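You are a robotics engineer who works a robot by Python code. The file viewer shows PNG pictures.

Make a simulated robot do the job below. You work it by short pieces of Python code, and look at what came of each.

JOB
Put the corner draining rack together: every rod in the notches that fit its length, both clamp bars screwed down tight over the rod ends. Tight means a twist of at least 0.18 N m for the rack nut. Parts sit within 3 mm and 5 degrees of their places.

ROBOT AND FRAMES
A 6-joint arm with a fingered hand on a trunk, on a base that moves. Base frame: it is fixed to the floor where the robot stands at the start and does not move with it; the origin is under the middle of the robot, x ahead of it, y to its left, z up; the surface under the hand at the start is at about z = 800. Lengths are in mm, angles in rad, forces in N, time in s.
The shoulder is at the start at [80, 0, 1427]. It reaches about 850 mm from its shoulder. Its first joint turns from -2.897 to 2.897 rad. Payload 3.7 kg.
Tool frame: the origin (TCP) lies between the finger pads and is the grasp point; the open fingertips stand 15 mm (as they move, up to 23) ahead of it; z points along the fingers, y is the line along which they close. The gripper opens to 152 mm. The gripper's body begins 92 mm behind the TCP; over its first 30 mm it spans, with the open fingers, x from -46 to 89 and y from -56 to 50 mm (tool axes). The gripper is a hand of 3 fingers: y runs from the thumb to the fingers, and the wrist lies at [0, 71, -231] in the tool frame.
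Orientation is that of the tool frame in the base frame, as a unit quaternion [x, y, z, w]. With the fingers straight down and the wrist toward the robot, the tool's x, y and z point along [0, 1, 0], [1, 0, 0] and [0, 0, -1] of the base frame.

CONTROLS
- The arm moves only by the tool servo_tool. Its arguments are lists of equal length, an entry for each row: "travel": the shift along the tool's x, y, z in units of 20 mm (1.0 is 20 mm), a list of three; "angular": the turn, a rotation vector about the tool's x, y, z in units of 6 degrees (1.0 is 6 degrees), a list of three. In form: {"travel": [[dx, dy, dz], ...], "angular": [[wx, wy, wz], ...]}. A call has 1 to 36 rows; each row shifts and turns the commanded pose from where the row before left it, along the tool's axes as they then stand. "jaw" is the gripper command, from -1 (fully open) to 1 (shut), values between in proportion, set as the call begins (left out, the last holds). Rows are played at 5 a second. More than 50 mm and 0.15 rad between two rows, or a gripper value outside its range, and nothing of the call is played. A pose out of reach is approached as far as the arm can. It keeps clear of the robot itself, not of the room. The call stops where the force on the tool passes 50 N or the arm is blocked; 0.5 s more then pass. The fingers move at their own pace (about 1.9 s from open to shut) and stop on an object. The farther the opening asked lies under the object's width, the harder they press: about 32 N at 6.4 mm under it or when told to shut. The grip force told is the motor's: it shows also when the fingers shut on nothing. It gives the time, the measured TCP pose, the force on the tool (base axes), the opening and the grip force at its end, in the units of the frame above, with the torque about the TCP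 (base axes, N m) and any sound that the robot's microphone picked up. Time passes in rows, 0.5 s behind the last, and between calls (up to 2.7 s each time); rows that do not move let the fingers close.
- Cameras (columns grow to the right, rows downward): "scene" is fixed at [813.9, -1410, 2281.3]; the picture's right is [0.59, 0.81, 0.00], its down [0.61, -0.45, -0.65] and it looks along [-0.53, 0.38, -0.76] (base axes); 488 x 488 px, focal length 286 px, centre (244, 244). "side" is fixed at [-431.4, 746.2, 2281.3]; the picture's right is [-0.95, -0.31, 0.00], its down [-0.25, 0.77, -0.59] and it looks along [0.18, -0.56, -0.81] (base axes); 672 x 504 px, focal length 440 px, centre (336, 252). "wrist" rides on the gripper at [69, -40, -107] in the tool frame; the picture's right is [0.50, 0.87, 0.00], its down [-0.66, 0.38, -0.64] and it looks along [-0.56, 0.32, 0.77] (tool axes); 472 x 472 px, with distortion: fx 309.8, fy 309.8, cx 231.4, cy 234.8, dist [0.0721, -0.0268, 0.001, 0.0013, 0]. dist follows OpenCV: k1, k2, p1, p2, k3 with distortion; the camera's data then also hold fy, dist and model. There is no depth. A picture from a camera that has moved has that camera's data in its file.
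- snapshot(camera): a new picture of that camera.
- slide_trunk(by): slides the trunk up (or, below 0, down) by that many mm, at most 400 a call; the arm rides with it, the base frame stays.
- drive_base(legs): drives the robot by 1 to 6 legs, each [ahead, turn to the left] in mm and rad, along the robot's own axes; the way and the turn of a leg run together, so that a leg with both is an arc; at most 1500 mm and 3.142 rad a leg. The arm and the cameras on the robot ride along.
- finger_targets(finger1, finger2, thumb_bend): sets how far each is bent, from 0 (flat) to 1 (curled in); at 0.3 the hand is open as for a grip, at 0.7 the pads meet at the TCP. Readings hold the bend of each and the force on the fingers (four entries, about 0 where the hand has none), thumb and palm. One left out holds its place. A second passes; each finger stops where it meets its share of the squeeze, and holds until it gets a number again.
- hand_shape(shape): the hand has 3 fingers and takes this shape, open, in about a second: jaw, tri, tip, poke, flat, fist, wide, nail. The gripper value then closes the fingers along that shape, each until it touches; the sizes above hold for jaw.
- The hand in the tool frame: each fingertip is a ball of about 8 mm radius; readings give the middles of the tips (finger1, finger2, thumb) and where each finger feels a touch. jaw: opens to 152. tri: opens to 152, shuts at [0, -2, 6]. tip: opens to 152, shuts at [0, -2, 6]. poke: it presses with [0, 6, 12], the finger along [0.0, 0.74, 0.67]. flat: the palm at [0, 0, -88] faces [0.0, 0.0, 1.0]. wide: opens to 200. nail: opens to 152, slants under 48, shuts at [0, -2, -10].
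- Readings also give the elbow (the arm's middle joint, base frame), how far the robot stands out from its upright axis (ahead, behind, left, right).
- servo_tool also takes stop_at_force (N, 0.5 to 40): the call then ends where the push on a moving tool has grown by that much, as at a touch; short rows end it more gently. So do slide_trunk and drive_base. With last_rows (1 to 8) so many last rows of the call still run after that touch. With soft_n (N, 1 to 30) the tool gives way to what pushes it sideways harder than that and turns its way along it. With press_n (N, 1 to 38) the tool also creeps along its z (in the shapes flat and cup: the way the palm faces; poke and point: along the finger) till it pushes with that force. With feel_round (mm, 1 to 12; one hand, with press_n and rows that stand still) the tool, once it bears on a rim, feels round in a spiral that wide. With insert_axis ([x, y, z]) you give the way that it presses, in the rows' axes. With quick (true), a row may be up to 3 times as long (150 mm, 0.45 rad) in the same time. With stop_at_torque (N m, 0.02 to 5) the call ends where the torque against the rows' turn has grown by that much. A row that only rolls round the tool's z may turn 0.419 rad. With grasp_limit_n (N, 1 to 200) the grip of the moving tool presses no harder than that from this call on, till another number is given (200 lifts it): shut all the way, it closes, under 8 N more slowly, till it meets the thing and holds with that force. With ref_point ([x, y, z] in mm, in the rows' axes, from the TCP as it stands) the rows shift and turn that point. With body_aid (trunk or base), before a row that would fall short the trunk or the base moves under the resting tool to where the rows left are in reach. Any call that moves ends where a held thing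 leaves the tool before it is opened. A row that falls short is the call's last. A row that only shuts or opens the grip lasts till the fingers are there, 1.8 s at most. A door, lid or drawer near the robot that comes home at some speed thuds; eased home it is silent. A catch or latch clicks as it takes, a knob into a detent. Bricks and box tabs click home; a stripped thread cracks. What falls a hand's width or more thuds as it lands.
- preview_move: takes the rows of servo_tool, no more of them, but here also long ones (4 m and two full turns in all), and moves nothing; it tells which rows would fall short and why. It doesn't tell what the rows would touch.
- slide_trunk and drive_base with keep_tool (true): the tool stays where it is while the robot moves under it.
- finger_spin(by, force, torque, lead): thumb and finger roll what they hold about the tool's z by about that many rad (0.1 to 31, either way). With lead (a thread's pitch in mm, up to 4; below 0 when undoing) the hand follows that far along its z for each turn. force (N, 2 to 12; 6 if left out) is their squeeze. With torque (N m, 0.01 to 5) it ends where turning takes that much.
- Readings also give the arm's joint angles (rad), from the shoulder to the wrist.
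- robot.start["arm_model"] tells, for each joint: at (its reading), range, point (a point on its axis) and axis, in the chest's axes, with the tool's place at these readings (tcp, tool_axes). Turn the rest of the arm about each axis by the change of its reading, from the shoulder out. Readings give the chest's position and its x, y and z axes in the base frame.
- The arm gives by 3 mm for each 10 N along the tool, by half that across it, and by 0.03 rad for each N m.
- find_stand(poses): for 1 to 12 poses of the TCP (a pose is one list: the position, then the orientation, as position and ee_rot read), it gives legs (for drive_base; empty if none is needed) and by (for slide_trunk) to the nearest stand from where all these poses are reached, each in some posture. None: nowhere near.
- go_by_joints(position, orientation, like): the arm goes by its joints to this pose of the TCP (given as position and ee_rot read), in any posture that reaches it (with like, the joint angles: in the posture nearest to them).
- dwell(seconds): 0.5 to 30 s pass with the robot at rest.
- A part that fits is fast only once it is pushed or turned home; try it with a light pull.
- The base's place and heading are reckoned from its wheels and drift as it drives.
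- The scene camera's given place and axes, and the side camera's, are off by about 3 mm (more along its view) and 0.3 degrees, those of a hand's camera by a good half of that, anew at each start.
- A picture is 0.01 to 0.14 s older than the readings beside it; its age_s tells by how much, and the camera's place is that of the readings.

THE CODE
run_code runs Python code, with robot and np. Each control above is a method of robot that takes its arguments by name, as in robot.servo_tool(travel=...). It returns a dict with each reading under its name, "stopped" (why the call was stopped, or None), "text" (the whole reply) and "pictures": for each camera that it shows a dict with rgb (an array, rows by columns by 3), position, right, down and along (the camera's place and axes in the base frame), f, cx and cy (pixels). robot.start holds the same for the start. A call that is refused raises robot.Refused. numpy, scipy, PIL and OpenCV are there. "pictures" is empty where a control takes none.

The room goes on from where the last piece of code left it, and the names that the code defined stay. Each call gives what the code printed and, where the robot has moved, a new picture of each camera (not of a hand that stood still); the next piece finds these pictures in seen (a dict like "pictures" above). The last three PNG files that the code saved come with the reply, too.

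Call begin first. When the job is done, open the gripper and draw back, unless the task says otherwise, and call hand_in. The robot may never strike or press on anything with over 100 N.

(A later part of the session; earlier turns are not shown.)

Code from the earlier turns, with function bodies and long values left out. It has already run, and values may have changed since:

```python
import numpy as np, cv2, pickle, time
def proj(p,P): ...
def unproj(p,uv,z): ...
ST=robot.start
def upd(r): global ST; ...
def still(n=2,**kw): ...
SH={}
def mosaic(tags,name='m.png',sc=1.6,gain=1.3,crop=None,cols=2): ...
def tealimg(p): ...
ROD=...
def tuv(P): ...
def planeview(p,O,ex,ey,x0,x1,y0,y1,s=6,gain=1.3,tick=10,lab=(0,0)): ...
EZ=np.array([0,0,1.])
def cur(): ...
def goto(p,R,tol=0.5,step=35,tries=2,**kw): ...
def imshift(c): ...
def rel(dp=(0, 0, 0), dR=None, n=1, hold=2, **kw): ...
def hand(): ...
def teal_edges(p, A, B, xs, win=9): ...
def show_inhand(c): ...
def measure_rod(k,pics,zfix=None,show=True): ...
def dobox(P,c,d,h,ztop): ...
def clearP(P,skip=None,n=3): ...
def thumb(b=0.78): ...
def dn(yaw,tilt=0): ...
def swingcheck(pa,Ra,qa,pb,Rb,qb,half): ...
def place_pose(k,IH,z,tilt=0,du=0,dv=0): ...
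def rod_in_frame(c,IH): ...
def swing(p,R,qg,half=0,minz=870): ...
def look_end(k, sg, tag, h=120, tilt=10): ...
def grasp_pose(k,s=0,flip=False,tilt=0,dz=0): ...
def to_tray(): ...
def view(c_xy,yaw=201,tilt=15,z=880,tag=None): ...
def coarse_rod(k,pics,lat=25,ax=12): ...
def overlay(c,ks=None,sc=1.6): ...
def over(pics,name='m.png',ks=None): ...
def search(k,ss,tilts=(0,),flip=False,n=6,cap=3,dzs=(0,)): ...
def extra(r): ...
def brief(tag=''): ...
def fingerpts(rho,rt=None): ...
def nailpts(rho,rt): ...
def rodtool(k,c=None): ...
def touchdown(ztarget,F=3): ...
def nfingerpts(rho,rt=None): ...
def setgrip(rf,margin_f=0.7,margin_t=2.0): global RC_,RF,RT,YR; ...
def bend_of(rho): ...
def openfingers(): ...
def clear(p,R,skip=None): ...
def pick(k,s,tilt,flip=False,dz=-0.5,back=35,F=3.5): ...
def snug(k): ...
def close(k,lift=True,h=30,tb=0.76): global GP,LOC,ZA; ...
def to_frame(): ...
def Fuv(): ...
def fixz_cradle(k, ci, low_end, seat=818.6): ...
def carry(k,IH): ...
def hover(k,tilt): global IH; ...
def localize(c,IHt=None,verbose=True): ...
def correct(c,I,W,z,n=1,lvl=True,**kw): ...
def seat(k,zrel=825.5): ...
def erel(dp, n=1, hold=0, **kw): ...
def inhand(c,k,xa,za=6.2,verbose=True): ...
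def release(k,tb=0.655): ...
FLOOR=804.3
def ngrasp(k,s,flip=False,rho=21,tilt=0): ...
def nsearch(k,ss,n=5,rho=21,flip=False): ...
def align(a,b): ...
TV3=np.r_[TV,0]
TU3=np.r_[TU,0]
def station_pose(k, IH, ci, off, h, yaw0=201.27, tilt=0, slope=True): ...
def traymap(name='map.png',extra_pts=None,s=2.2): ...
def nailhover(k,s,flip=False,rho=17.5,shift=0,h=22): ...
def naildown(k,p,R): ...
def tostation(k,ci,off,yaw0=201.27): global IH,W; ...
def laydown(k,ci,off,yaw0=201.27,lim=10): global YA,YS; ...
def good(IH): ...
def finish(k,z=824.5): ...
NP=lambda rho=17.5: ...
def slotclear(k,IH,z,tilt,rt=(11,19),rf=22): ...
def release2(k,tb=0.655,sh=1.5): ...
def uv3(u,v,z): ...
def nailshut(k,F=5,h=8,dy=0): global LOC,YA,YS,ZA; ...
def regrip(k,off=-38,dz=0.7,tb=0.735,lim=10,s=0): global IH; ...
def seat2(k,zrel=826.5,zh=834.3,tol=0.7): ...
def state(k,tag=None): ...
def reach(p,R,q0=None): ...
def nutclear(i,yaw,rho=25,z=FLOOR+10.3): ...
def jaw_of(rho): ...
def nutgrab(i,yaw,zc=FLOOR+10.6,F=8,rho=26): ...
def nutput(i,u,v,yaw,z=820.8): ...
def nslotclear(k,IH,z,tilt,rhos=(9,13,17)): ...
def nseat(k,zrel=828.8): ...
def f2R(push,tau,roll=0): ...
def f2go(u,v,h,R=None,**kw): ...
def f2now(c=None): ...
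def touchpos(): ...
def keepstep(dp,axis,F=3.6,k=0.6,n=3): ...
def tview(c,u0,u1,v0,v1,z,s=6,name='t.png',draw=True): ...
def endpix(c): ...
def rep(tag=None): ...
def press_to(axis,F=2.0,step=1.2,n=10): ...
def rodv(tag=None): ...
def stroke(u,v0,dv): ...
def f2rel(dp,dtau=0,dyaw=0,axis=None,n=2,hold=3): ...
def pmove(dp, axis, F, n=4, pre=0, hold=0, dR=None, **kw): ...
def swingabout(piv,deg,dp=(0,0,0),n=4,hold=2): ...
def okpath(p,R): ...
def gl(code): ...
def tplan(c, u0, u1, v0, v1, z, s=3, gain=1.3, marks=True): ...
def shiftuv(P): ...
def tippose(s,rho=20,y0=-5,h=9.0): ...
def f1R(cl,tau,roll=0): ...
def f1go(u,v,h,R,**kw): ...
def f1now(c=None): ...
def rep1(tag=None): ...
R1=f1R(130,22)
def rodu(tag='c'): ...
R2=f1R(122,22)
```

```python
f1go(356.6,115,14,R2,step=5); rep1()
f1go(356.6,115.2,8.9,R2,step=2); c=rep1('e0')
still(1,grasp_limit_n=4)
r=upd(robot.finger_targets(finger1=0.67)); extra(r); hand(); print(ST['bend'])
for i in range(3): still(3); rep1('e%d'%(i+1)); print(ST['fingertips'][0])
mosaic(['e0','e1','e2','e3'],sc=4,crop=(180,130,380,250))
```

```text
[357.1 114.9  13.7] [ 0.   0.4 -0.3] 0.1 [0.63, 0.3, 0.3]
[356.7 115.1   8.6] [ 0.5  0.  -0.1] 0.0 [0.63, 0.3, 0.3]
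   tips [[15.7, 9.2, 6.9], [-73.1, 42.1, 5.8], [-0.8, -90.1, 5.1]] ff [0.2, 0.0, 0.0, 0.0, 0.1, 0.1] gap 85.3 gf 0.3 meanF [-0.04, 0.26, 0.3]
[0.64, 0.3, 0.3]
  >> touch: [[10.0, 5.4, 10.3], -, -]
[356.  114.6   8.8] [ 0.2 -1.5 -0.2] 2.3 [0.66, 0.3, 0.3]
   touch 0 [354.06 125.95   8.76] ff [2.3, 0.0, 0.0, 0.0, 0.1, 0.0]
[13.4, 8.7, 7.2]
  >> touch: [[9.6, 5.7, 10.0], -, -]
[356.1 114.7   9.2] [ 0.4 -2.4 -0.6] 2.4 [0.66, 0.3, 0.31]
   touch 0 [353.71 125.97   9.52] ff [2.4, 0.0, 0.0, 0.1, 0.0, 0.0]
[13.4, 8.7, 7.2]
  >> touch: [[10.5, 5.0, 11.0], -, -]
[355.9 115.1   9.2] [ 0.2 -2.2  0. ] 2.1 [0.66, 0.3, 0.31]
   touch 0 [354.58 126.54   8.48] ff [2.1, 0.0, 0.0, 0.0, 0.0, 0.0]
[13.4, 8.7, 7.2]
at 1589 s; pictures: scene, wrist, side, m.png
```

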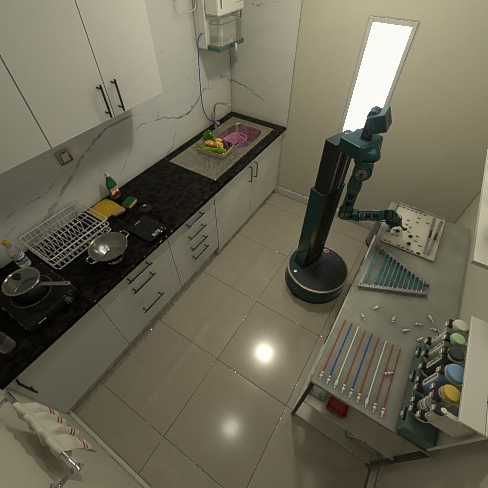

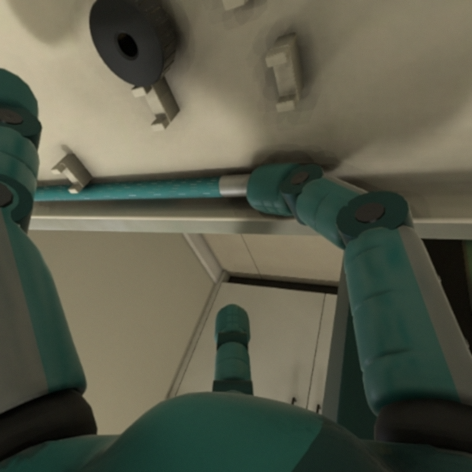

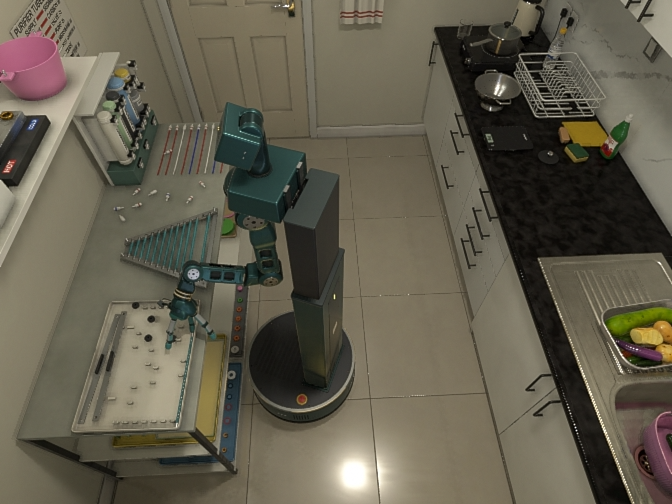

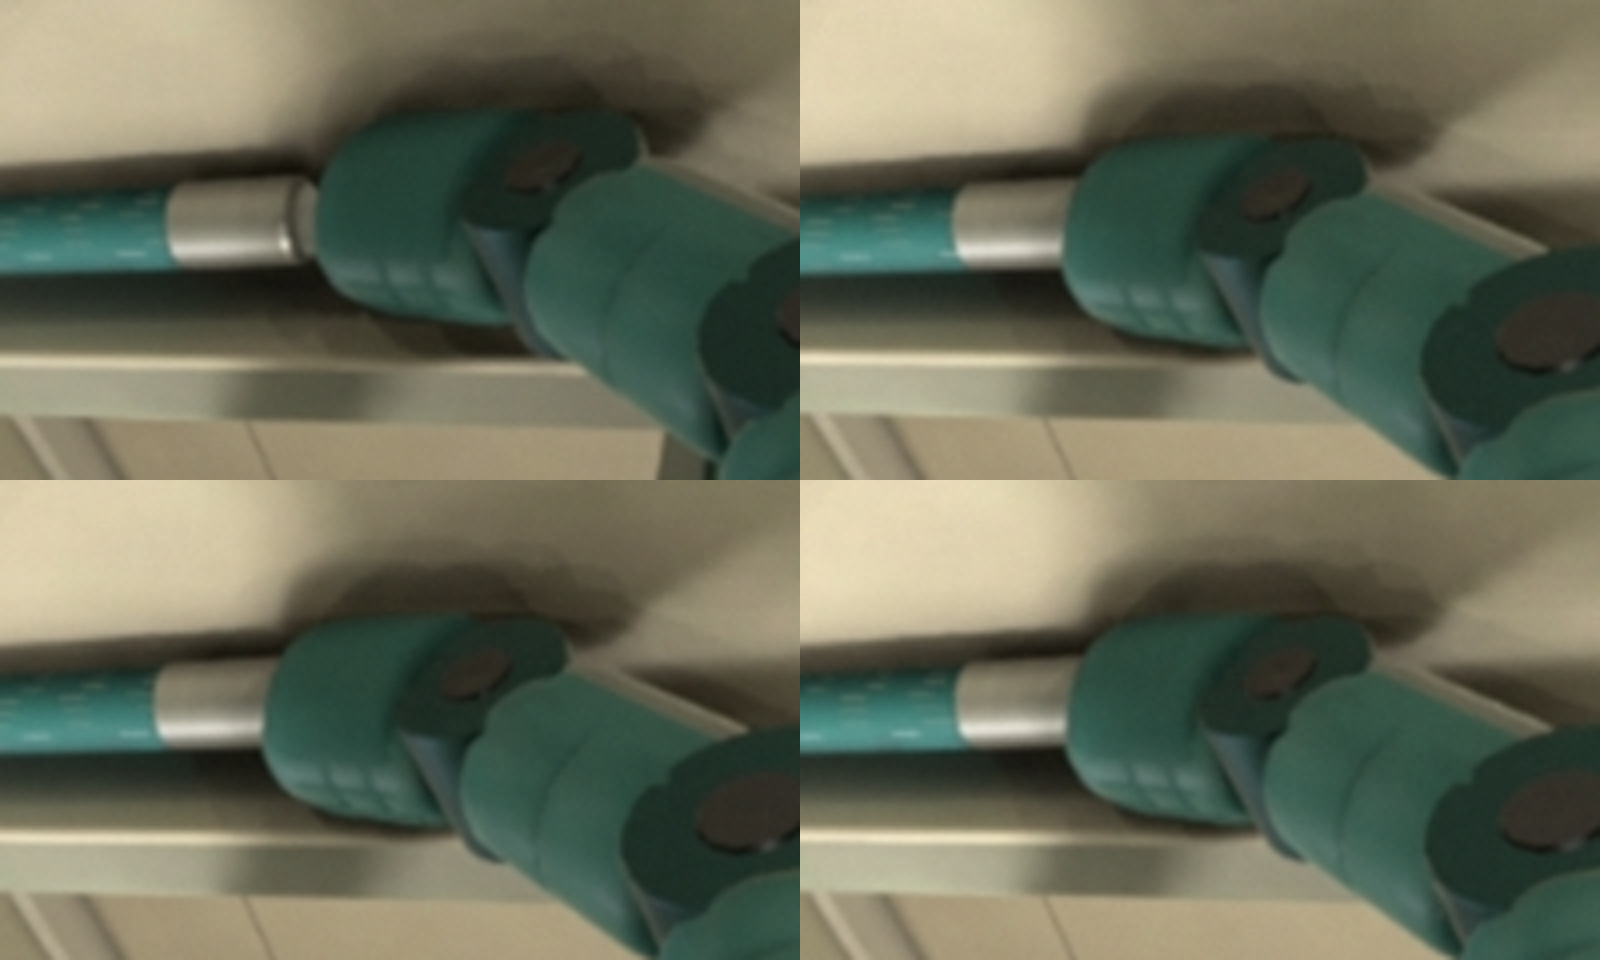

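```python
upd(robot.finger_targets(finger1=0.63)); rel(TU3*0.9+TV3*1.8-EZ*0.8,hold=3); rep1('e0')
r=upd(robot.finger_targets(finger1=0.675)); still(3)
T=[]
for i in range(4): still(2); rep1('e%d'%(min(i+1,3))); print(ST['fingertips'][0])
mosaic(['e0','e1','e2','e3'],sc=4,crop=(180,130,380,250))
```

```text
>> touch: [[19.3, 7.7, 15.3], -, -]
[356.7 116.7   8.1] [-0.2 -0.2  1. ] 1.6 [0.63, 0.3, 0.3]
   touch 0 [358.67 121.99  -0.02] ff [1.6, 0.1, 0.0, 0.0, 0.0, 0.0]
[356.8 116.8   7.8] [0.  0.1 0.3] 0.2 [0.64, 0.3, 0.3]
[16.8, 10.1, 6.3]
[356.8 116.8   7.8] [-0.1  0.1  0.1] 0.2 [0.64, 0.3, 0.3]
[16.8, 10.1, 6.3]
[356.8 116.8   7.8] [-0.   0.3 -0.3] 0.1 [0.64, 0.3, 0.3]
[16.8, 10.1, 6.3]
[356.8 116.8   7.8] [-0.1 -0.4 -0.1] 0.2 [0.64, 0.3, 0.3]
[16.8, 10.1, 6.3]
at 1595 s; pictures: scene, wrist, side, m.png
```

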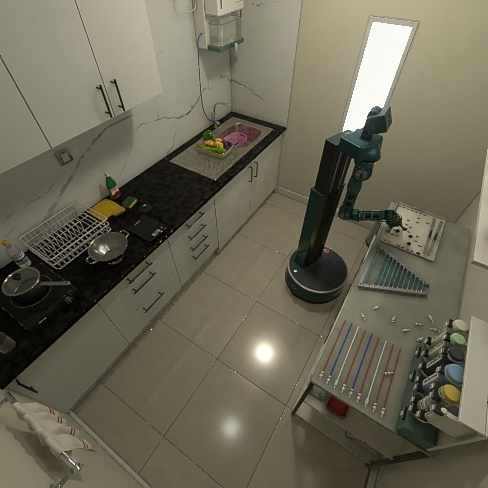

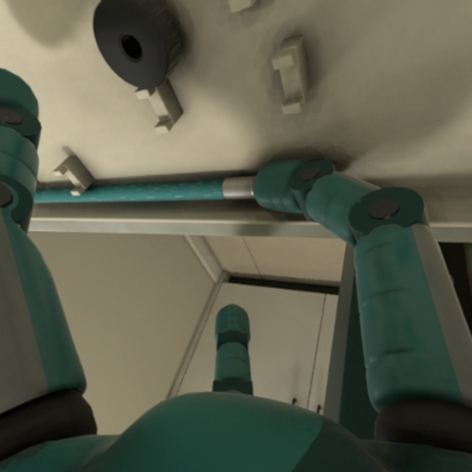

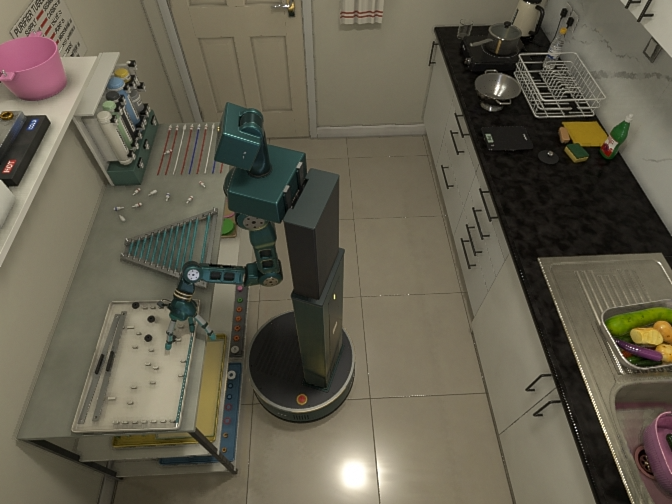

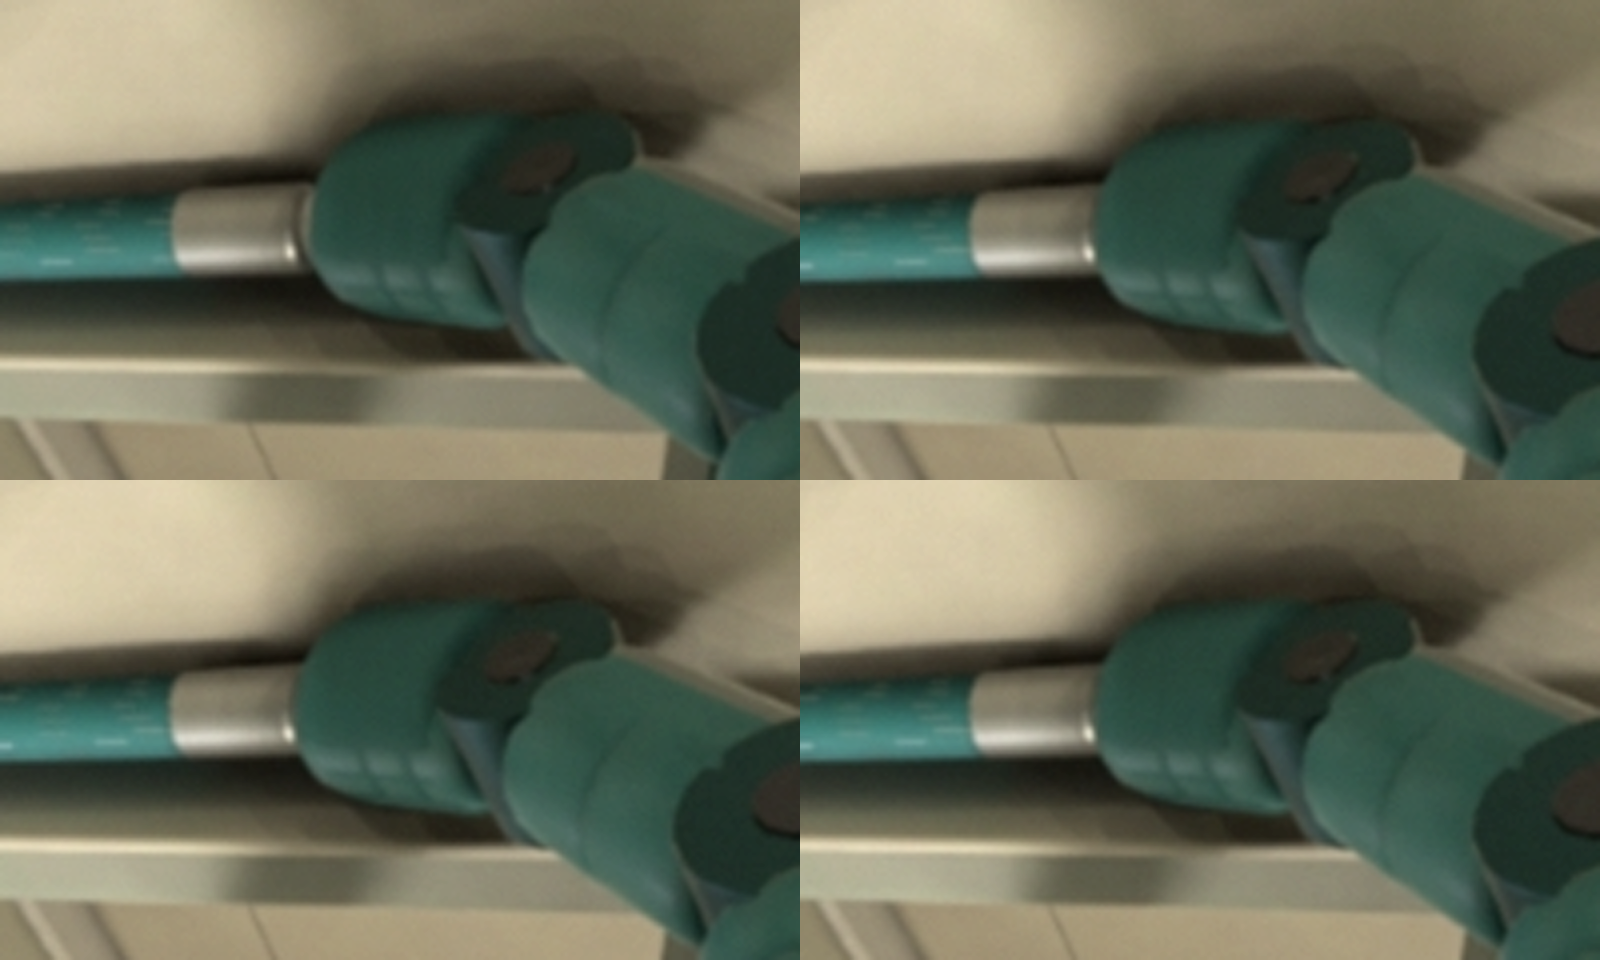

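```python
still(1,grasp_limit_n=6.5); r=upd(robot.finger_targets(finger1=0.68)); still(3)
for i in range(3): still(2); rep1('e%d'%(i)); print(ST['fingertips'][0])
mosaic(['e0','e2'],sc=4,crop=(180,130,380,250))
```

```text
>> touch: [[13.7, 5.4, 13.6], -, -]
  >> touch: [[13.8, 5.0, 12.4], -, -]
[356.8 116.7   8.7] [ 0.3 -2.9  1.7] 3.6 [0.65, 0.3, 0.3]
   touch 0 [357.48 126.45   5.56] ff [3.6, 0.0, 0.1, 0.1, 0.0, 0.0]
[14.8, 8.5, 8.0]
  >> touch: [[12.6, 5.3, 12.9], -, -]
[356.8 116.7   8.7] [ 0.3 -2.6  1.8] 3.6 [0.65, 0.3, 0.3]
   touch 0 [356.44 127.28   5.44] ff [3.6, 0.0, 0.0, 0.0, 0.0, 0.0]
[14.8, 8.5, 8.0]
  >> touch: [[13.1, 4.3, 13.3], -, -]
[356.8 116.7   8.7] [-0.3 -2.7  1.8] 3.7 [0.65, 0.3, 0.3]
   touch 0 [357.52 127.69   5.09] ff [3.7, 0.0, 0.1, 0.0, 0.0, 0.1]
[14.8, 8.5, 8.0]
at 1598 s; pictures: scene, wrist, side, m.png
```

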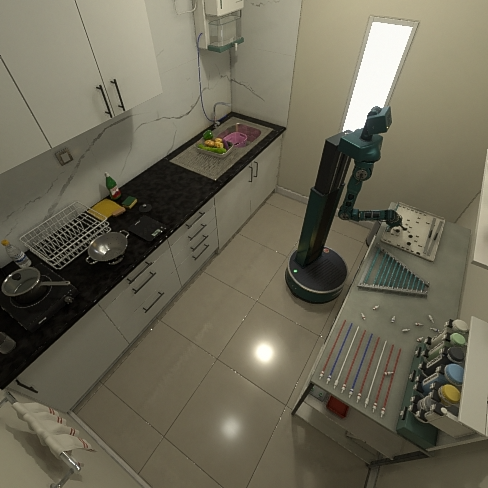

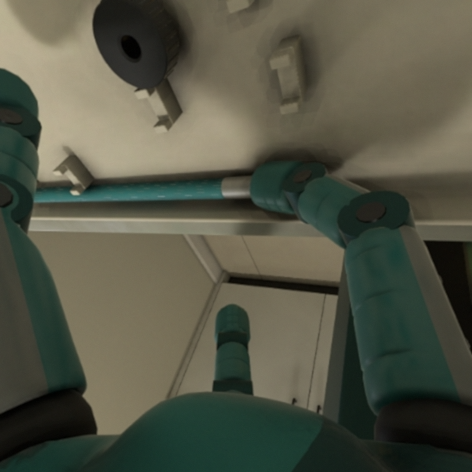

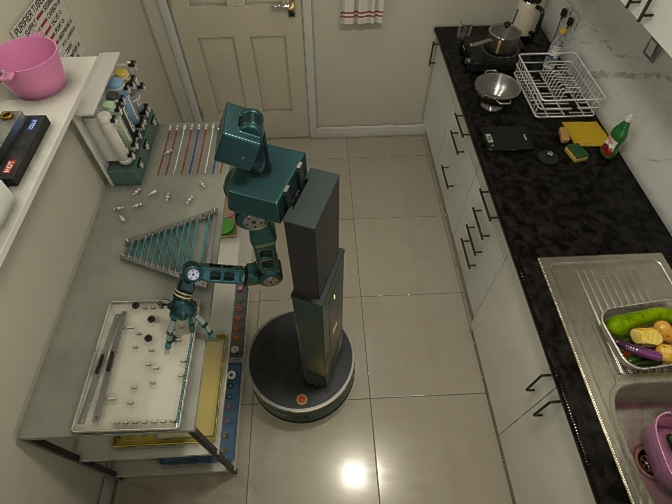

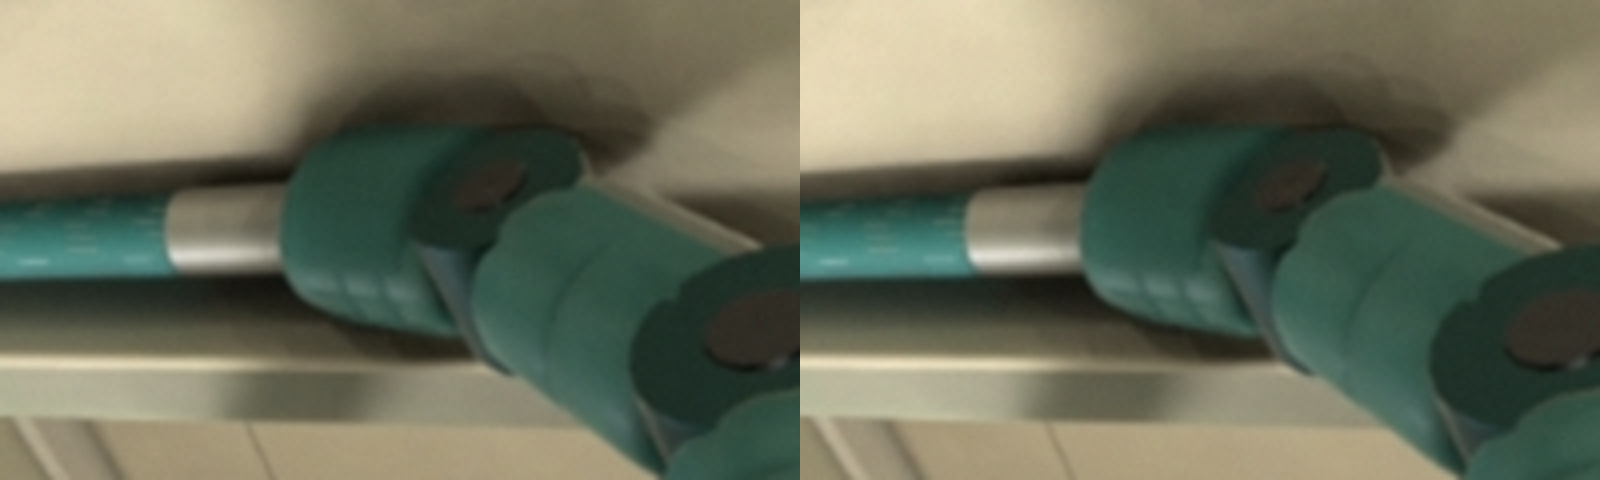

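```python
for i in range(4):
    rel(EZ*2+TV3*0.1,n=2,hold=2); rep1('e%d'%i); print(ST['fingertips'][0])
mosaic(['e0','e1','e2','e3'],sc=4,crop=(180,130,380,250))
```

```text
>> touch: [[12.0, 5.2, 12.3], -, -]
[356.6 115.9   9.7] [-0.3 -2.6  0.5] 2.0 [0.64, 0.3, 0.3]
   touch 0 [355.94 126.66   7.22] ff [2.0, 0.0, 0.0, 0.0, 0.0, 0.0]
[15.6, 8.7, 7.8]
  >> touch: [[12.2, 7.1, 13.0], -, -]
[357.6 116.6  12. ] [-0.4 -2.5 -0.3] 1.3 [0.63, 0.3, 0.3]
   touch 0 [355.6  126.32   8.49] ff [1.3, 0.0, 0.0, 0.0, 0.0, 0.1]
[17.0, 10.5, 9.4]
  >> touch: [[13.4, 5.9, 14.7], -, -]
[357.4 117.4  14.3] [ 0.1 -1.6 -0.4] 1.3 [0.62, 0.3, 0.3]
   touch 0 [356.97 127.66   9.05] ff [1.3, 0.0, 0.0, 0.0, 0.0, 0.0]
[17.3, 9.4, 10.2]
  >> touch: [[14.2, 8.1, 16.0], -, -]
[356.8 117.6  15.7] [ 0.1 -0.8  0.1] 0.6 [0.62, 0.3, 0.3]
   touch 0 [355.09 126.44   8.56] ff [0.6, 0.1, 0.1, 0.0, 0.0, 0.0]
[18.5, 9.9, 11.8]
at 1602 s; pictures: scene, wrist, side, m.png
```

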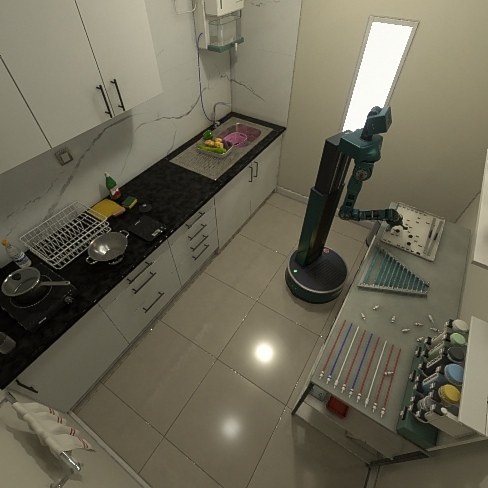

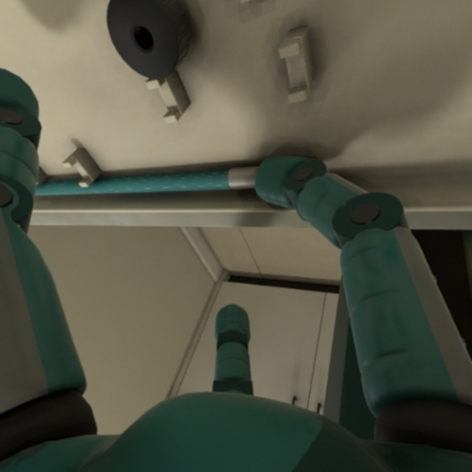

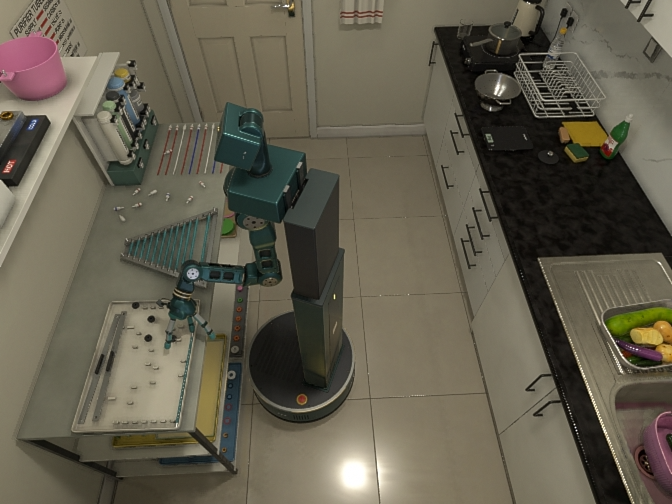

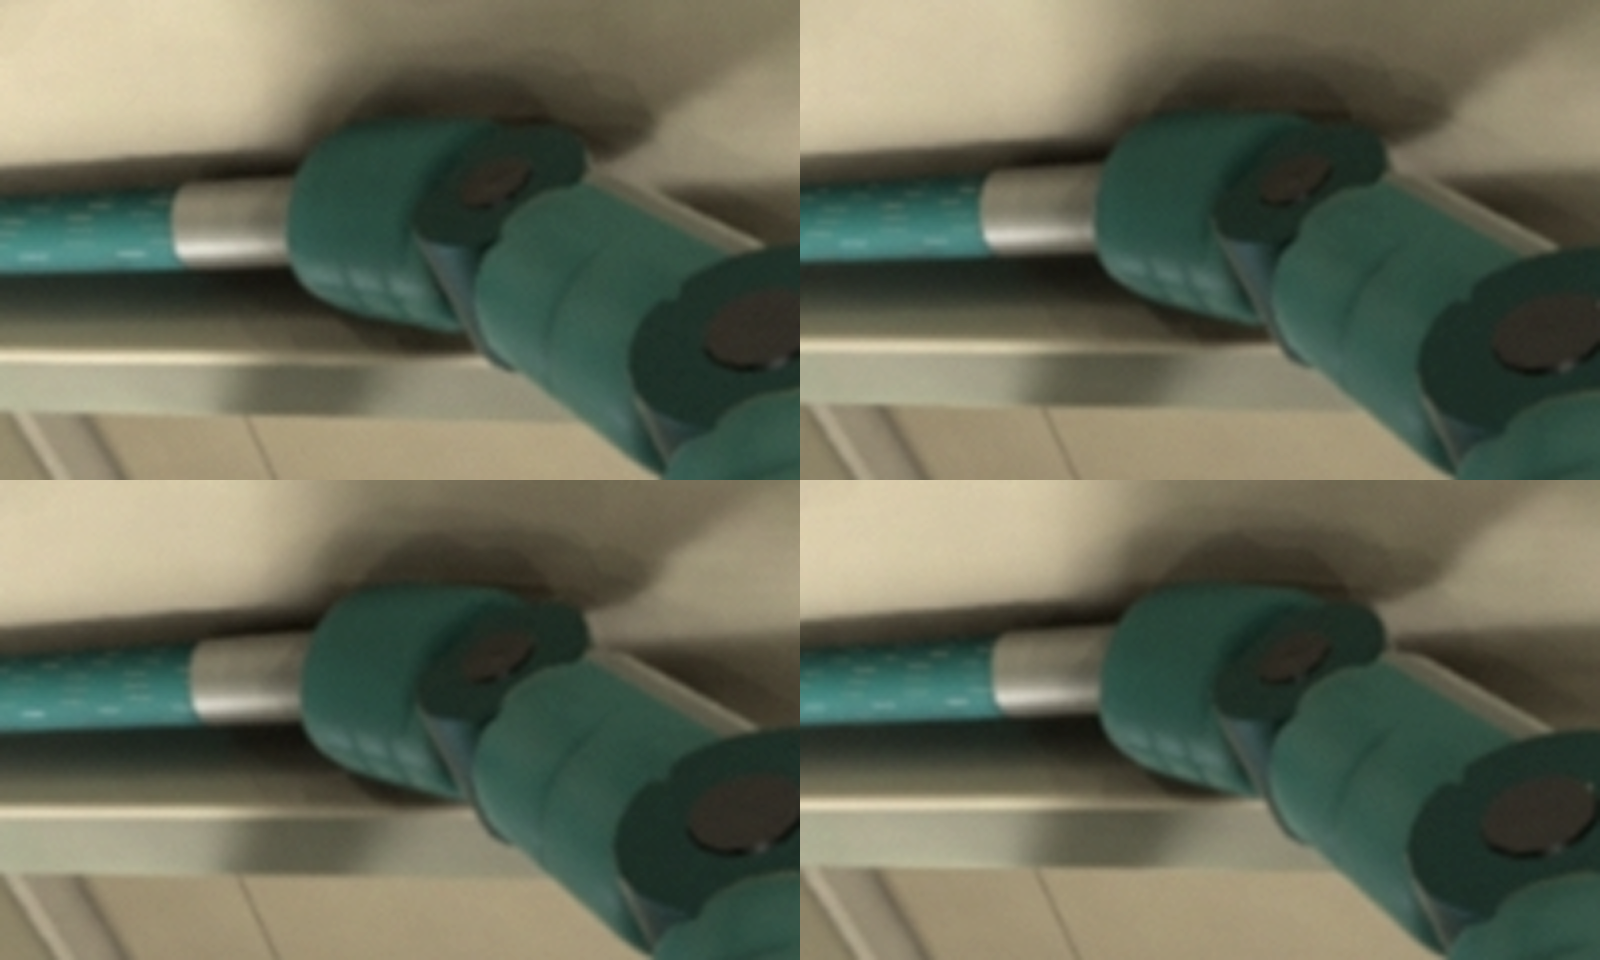

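```python
upd(robot.finger_targets(finger1=0.60)); rel(-TV3*2,hold=1); still(1,grasp_limit_n=4); upd(robot.finger_targets(finger1=0.63)); still(2)
c=rodu('d')
f1go(357.3,115.6,9.0,R2,step=2); c=rep1('e0')
r=upd(robot.finger_targets(finger1=0.67)); still(3)
for i in range(2): still(2); rep1('e%d'%(i+1)); print(ST['fingertips'][0])
mosaic(['e0','e2'],sc=4,crop=(180,130,380,250))
```

```text
[356.3 115.7  15.2] [ 0.4  0.  -0.1] 0.1 [0.63, 0.3, 0.31]
rod 1 moved [ 0. -0. -0. -0.  0.  0.] uv [360.82 441.12 356.08 142.06] n [(0, [])] rms 0.00
[358.1 116.3  10. ] [-0.2  0.2  0.2] 0.0 [0.63, 0.3, 0.31]
  >> touch: [[10.4, 5.2, 10.9], -, -]
  >> touch: [[10.5, 5.3, 10.5], -, -]
[358.1 115.7   8.9] [ 0.3 -2.3  0.5] 2.4 [0.66, 0.3, 0.31]
   touch 0 [356.74 126.85   8.51] ff [2.4, 0.1, 0.0, 0.0, 0.0, 0.1]
[13.9, 8.8, 7.2]
  >> touch: [[10.2, 5.2, 10.0], -, -]
[357.7 115.9   9.1] [ 0.1 -2.2  0.1] 2.3 [0.66, 0.3, 0.31]
   touch 0 [356.21 127.15   9.3 ] ff [2.3, 0.0, 0.0, 0.1, 0.1, 0.0]
[13.9, 8.8, 7.2]
at 1611 s; pictures: scene, wrist, side, m.png
```

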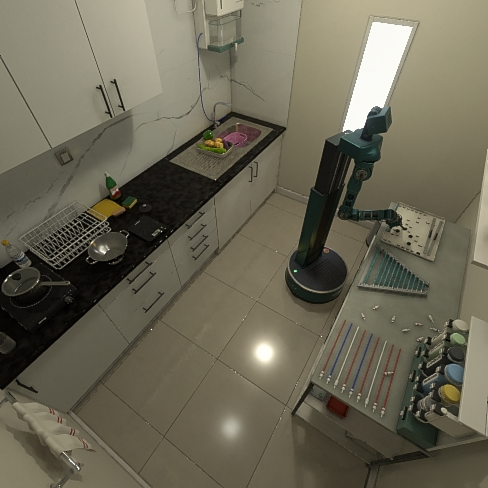

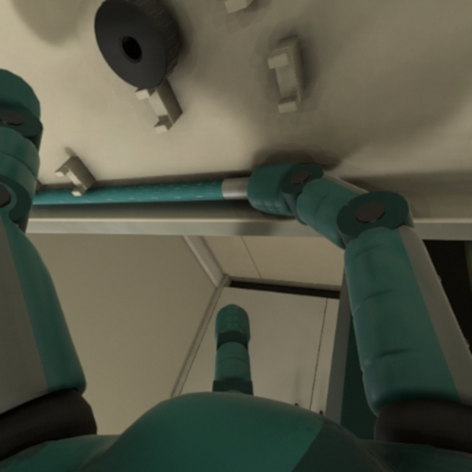

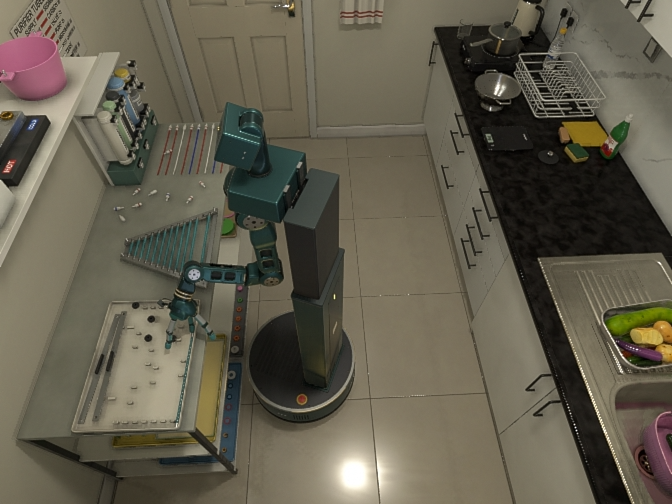

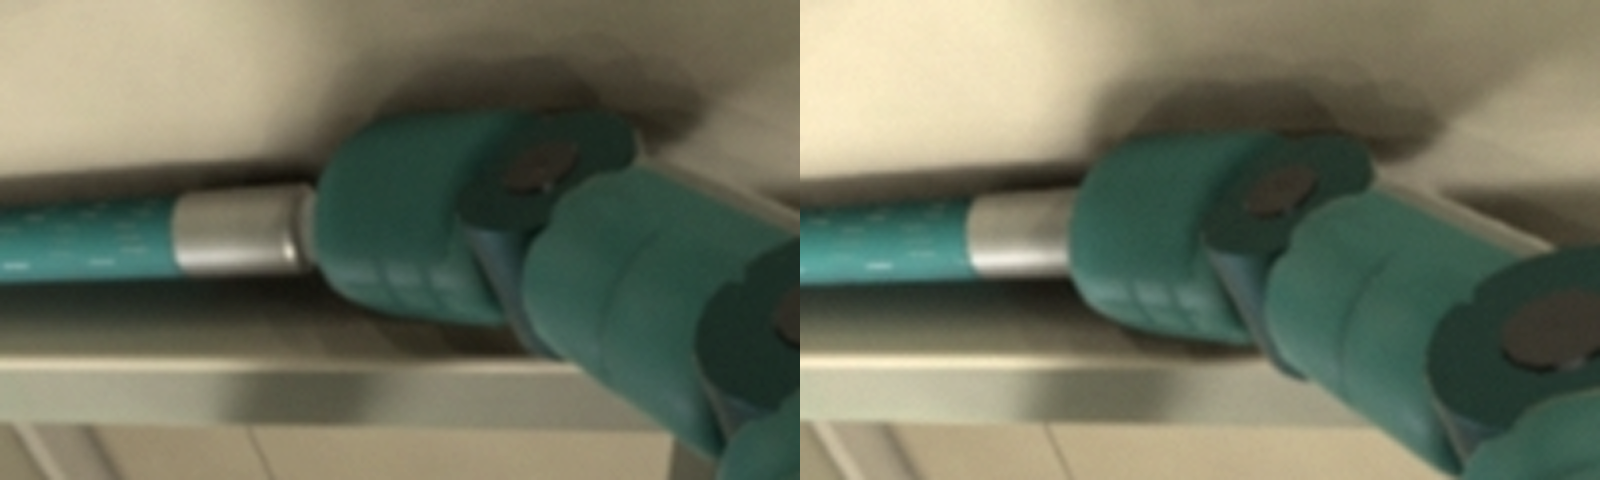

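```python
still(1,grasp_limit_n=8); r=upd(robot.finger_targets(finger1=0.685)); still(3); rep1(); print(ST['fingertips'][0])
for i in range(4):
    rel(EZ*2+TV3*0.1,n=2,hold=2); rep1('e%d'%i); print(ST['fingertips'][0])
mosaic(['e0','e1','e2','e3'],sc=4,crop=(180,130,380,250))
```

```text
>> touch: [[10.3, 5.2, 10.7], -, -]
  >> touch: [[9.1, 5.2, 10.6], -, -]
[358.  115.3   9.2] [ 0.4 -4.2  0.1] 3.9 [0.66, 0.3, 0.3]
   touch 0 [355.73 127.53   9.14] ff [3.9, 0.0, 0.0, 0.1, 0.1, 0.0]
[12.9, 6.4, 7.5]
  >> touch: [[10.2, 4.5, 13.7], -, -]
[357.3 115.2  11.1] [ 0.3 -3.6  0.8] 3.9 [0.67, 0.3, 0.31]
   touch 0 [356.1  128.17   8.  ] ff [3.9, 0.0, 0.0, 0.0, 0.0, 0.0]
[11.3, 6.8, 7.1]
  >> touch: [[10.4, 6.2, 15.3], -, -]
[357.5 115.2  12.6] [ 0.4 -3.  -0.7] 3.4 [0.67, 0.3, 0.3]
   touch 0 [355.03 127.57   7.59] ff [3.4, 0.0, 0.1, 0.0, 0.1, 0.0]
[11.8, 7.1, 5.7]
  >> touch: [[11.4, 5.3, 15.7], -, -]
[356.3 114.4  15.4] [ 0.4 -3.  -0.3] 3.4 [0.67, 0.3, 0.3]
   touch 0 [355.18 126.76   9.94] ff [3.4, 0.0, 0.0, 0.0, 0.1, 0.0]
[10.8, 7.5, 6.2]
  >> touch: [[10.3, 5.1, 14.1], -, -]
[357.4 116.   17.5] [ 0.2 -3.3 -0.3] 3.5 [0.68, 0.3, 0.3]
   touch 0 [355.8  128.68  13.88] ff [3.5, 0.0, 0.1, 0.1, 0.0, 0.0]
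[10.9, 5.5, 5.1]
at 1618 s; pictures: scene, wrist, side, m.png
```

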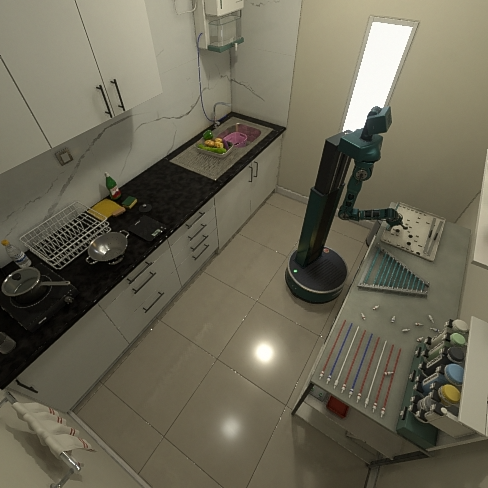

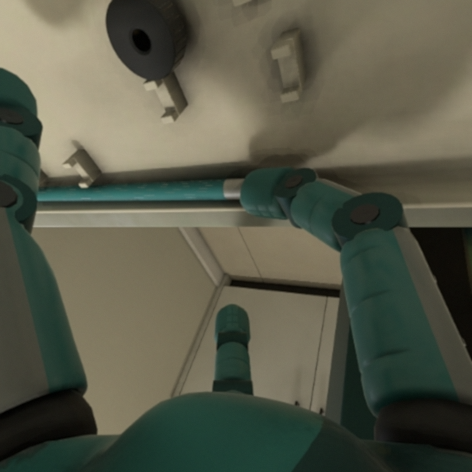

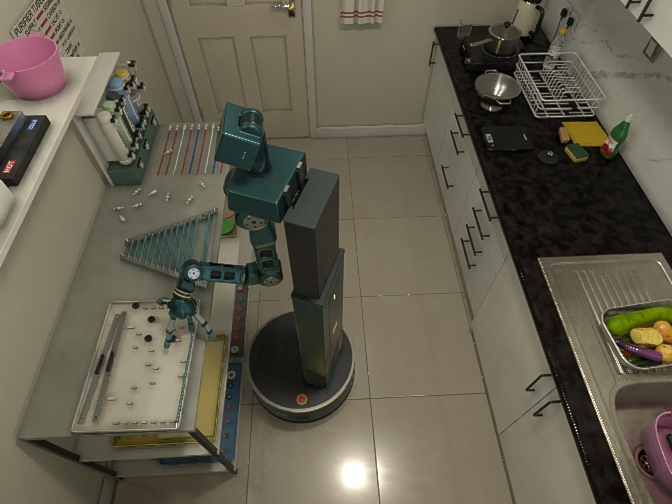

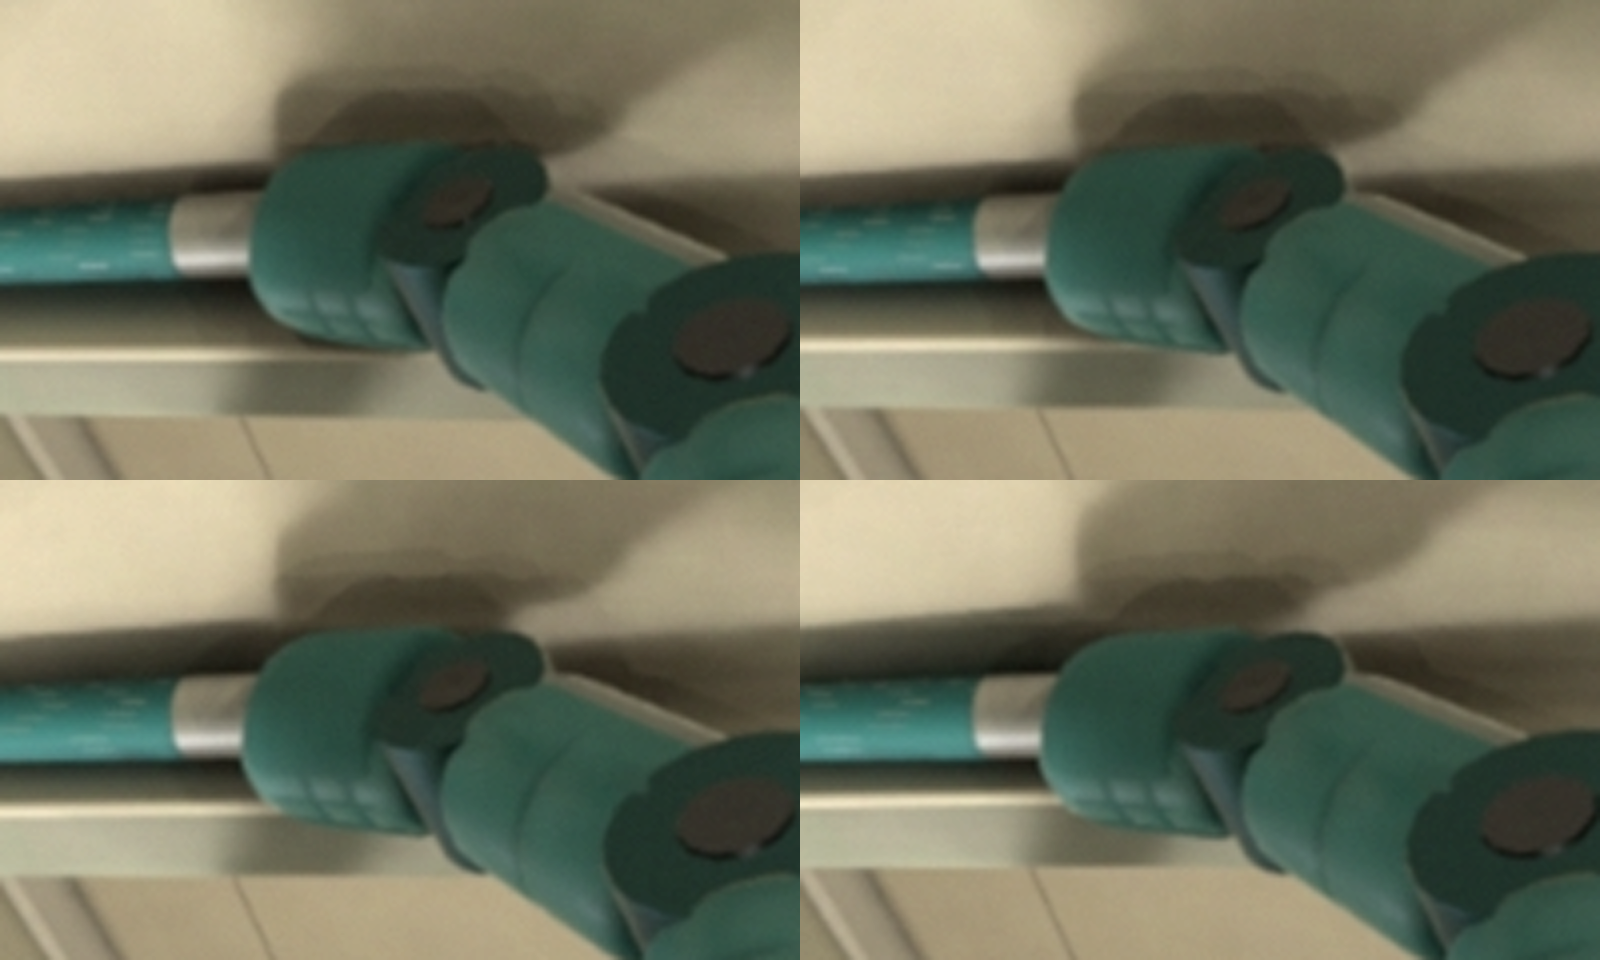

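```python
h=6
for i in range(4):
    dh=3.5; dv=((h+dh)**2-h**2)/664; h+=dh
    rel(EZ*dh+TV3*(dv+np.clip((3.3+Fuv()[1])*0.5,-0.3,0.6)),n=3,hold=2); rep1('e%d'%i); print(ST['fingertips'][0])
    if Fuv()[1]>-1: break
mosaic(['e0','e1','e2','e3'],sc=3,crop=(100,110,380,260))
```

```text
[356.3 117.4  20.9] [-0.6  0.1  0.2] 0.0 [0.72, 0.3, 0.3]
[5.5, 3.2, 3.2]
at 1619 s; pictures: scene, wrist, side, m.png
```

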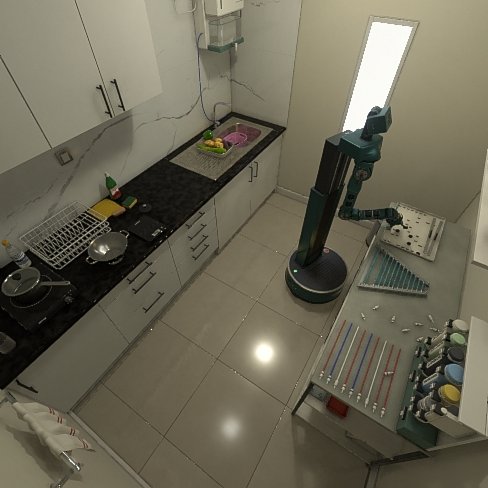

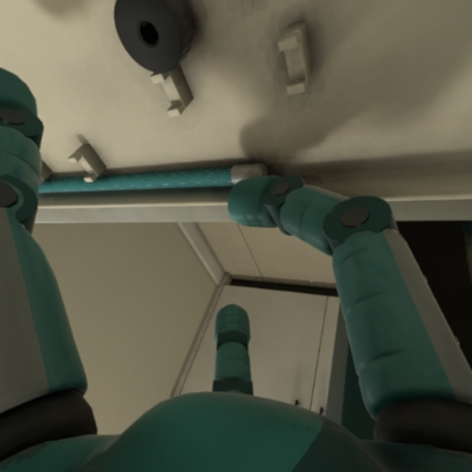

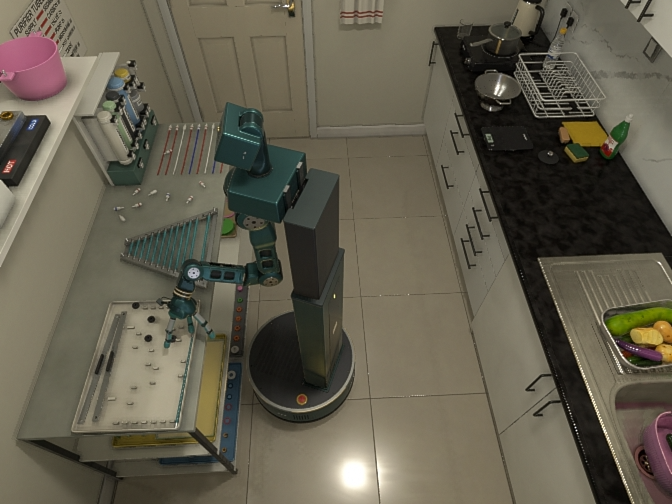

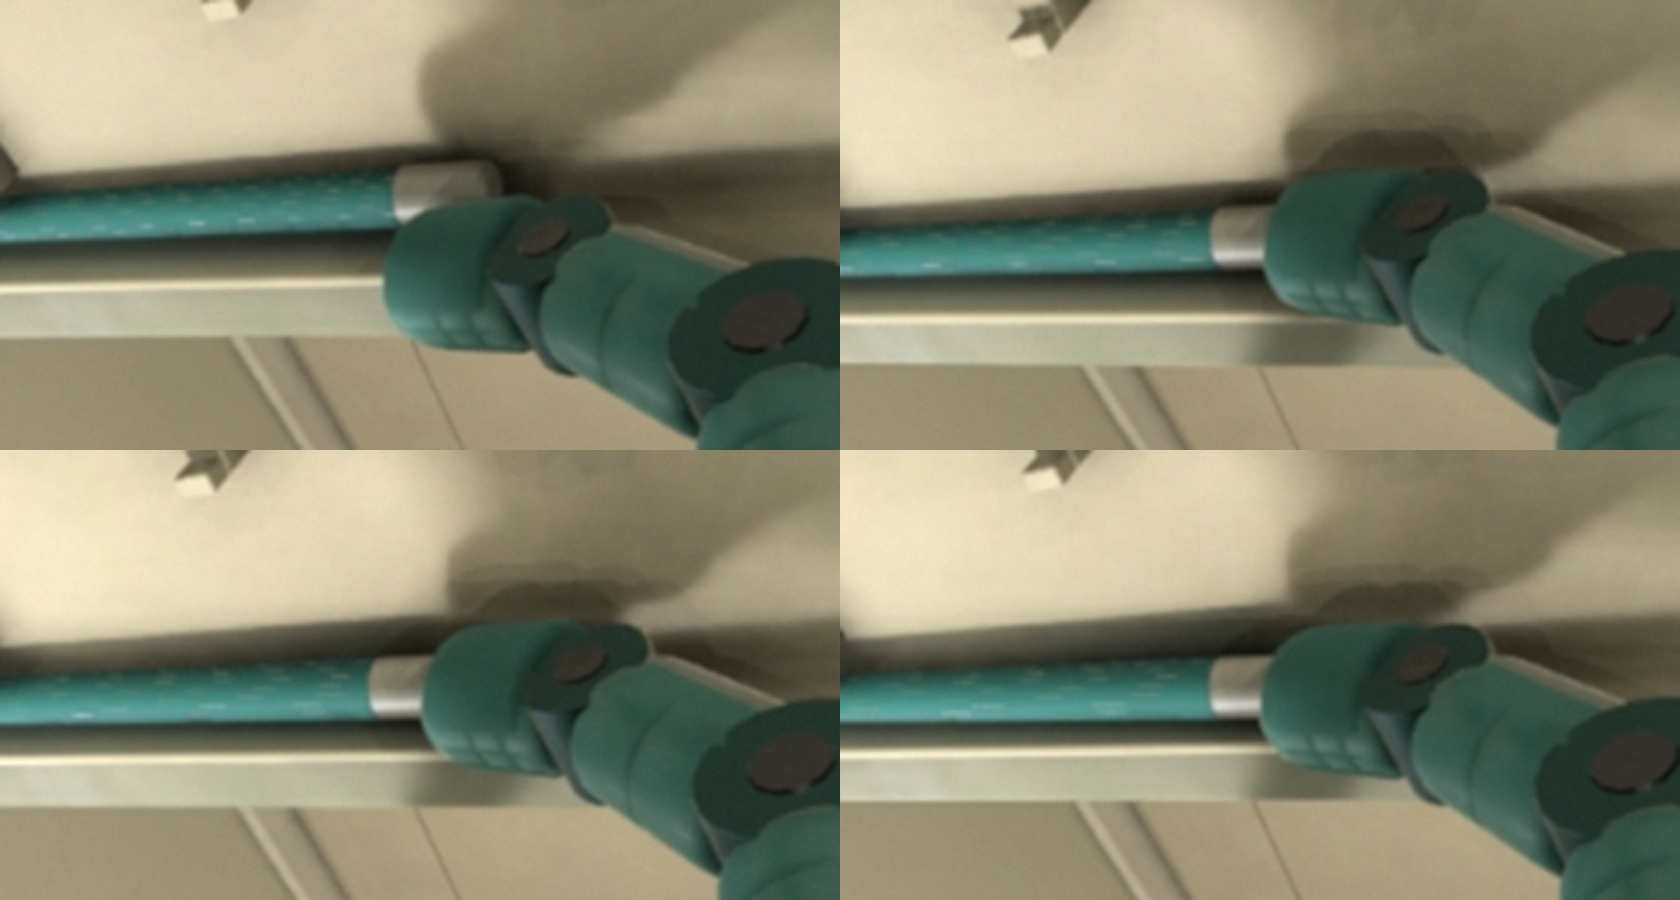

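```python
rel(-TV3*5+EZ*6,n=2,hold=0); still(1,grasp_limit_n=4); upd(robot.finger_targets(finger1=0.60)); upd(robot.finger_targets(finger1=0.63)); still(2)
def endu(c):
    # sleeve end of rod 1, from the teal edge, assuming it lies on the floor
    P=ROD[1][1]; px=proj(c,P); T=tealimg(c); x0=int(px[0]); y0=int(px[1])
    prof=np.sort(T[y0-14:y0+15,x0-20:x0+20],0)[-10:].mean(0); i=np.argmax(prof<0.5*prof[:6].mean()); x=x0-20+i-0.5
    col=T[y0-20:y0+21,int(x)-9:int(x)-3].mean(1); w=(col>0.4*col.max())*1.0; y=y0-20+(w*np.arange(41)).sum()/w.sum()
    return tuv(unproj(c,np.array([x,y]),FLOOR+5)),w.sum()
f1go(357.3,112,28,R2); c=rodu('d'); print(endu(c)); f1go(357.3,114,14,R2,step=5); c=rep1('a'); print(endu(c),endu(SH['e0']))
mosaic(['d','a'],sc=3,crop=(100,110,380,260))
```

```text
[359.1 110.8  26.7] [-0.4 -0.   0. ] 0.1 [0.63, 0.3, 0.3]
rod 1 moved [-0.04 -0.01  0.   -2.16 -0.79  0.  ] uv [360.78 441.13 353.78 142.11] n [(1, [])] rms 0.01
(array([353.86, 145.95]), np.float64(19.0))
[357.3 114.2  13.9] [-0.2 -0.2  0.4] 0.1 [0.63, 0.3, 0.3]
(array([353.38, 147.28]), np.float64(20.0)) (array([352.79, 147.02]), np.float64(21.0))
at 1626 s; pictures: scene, wrist, side, m.png
```

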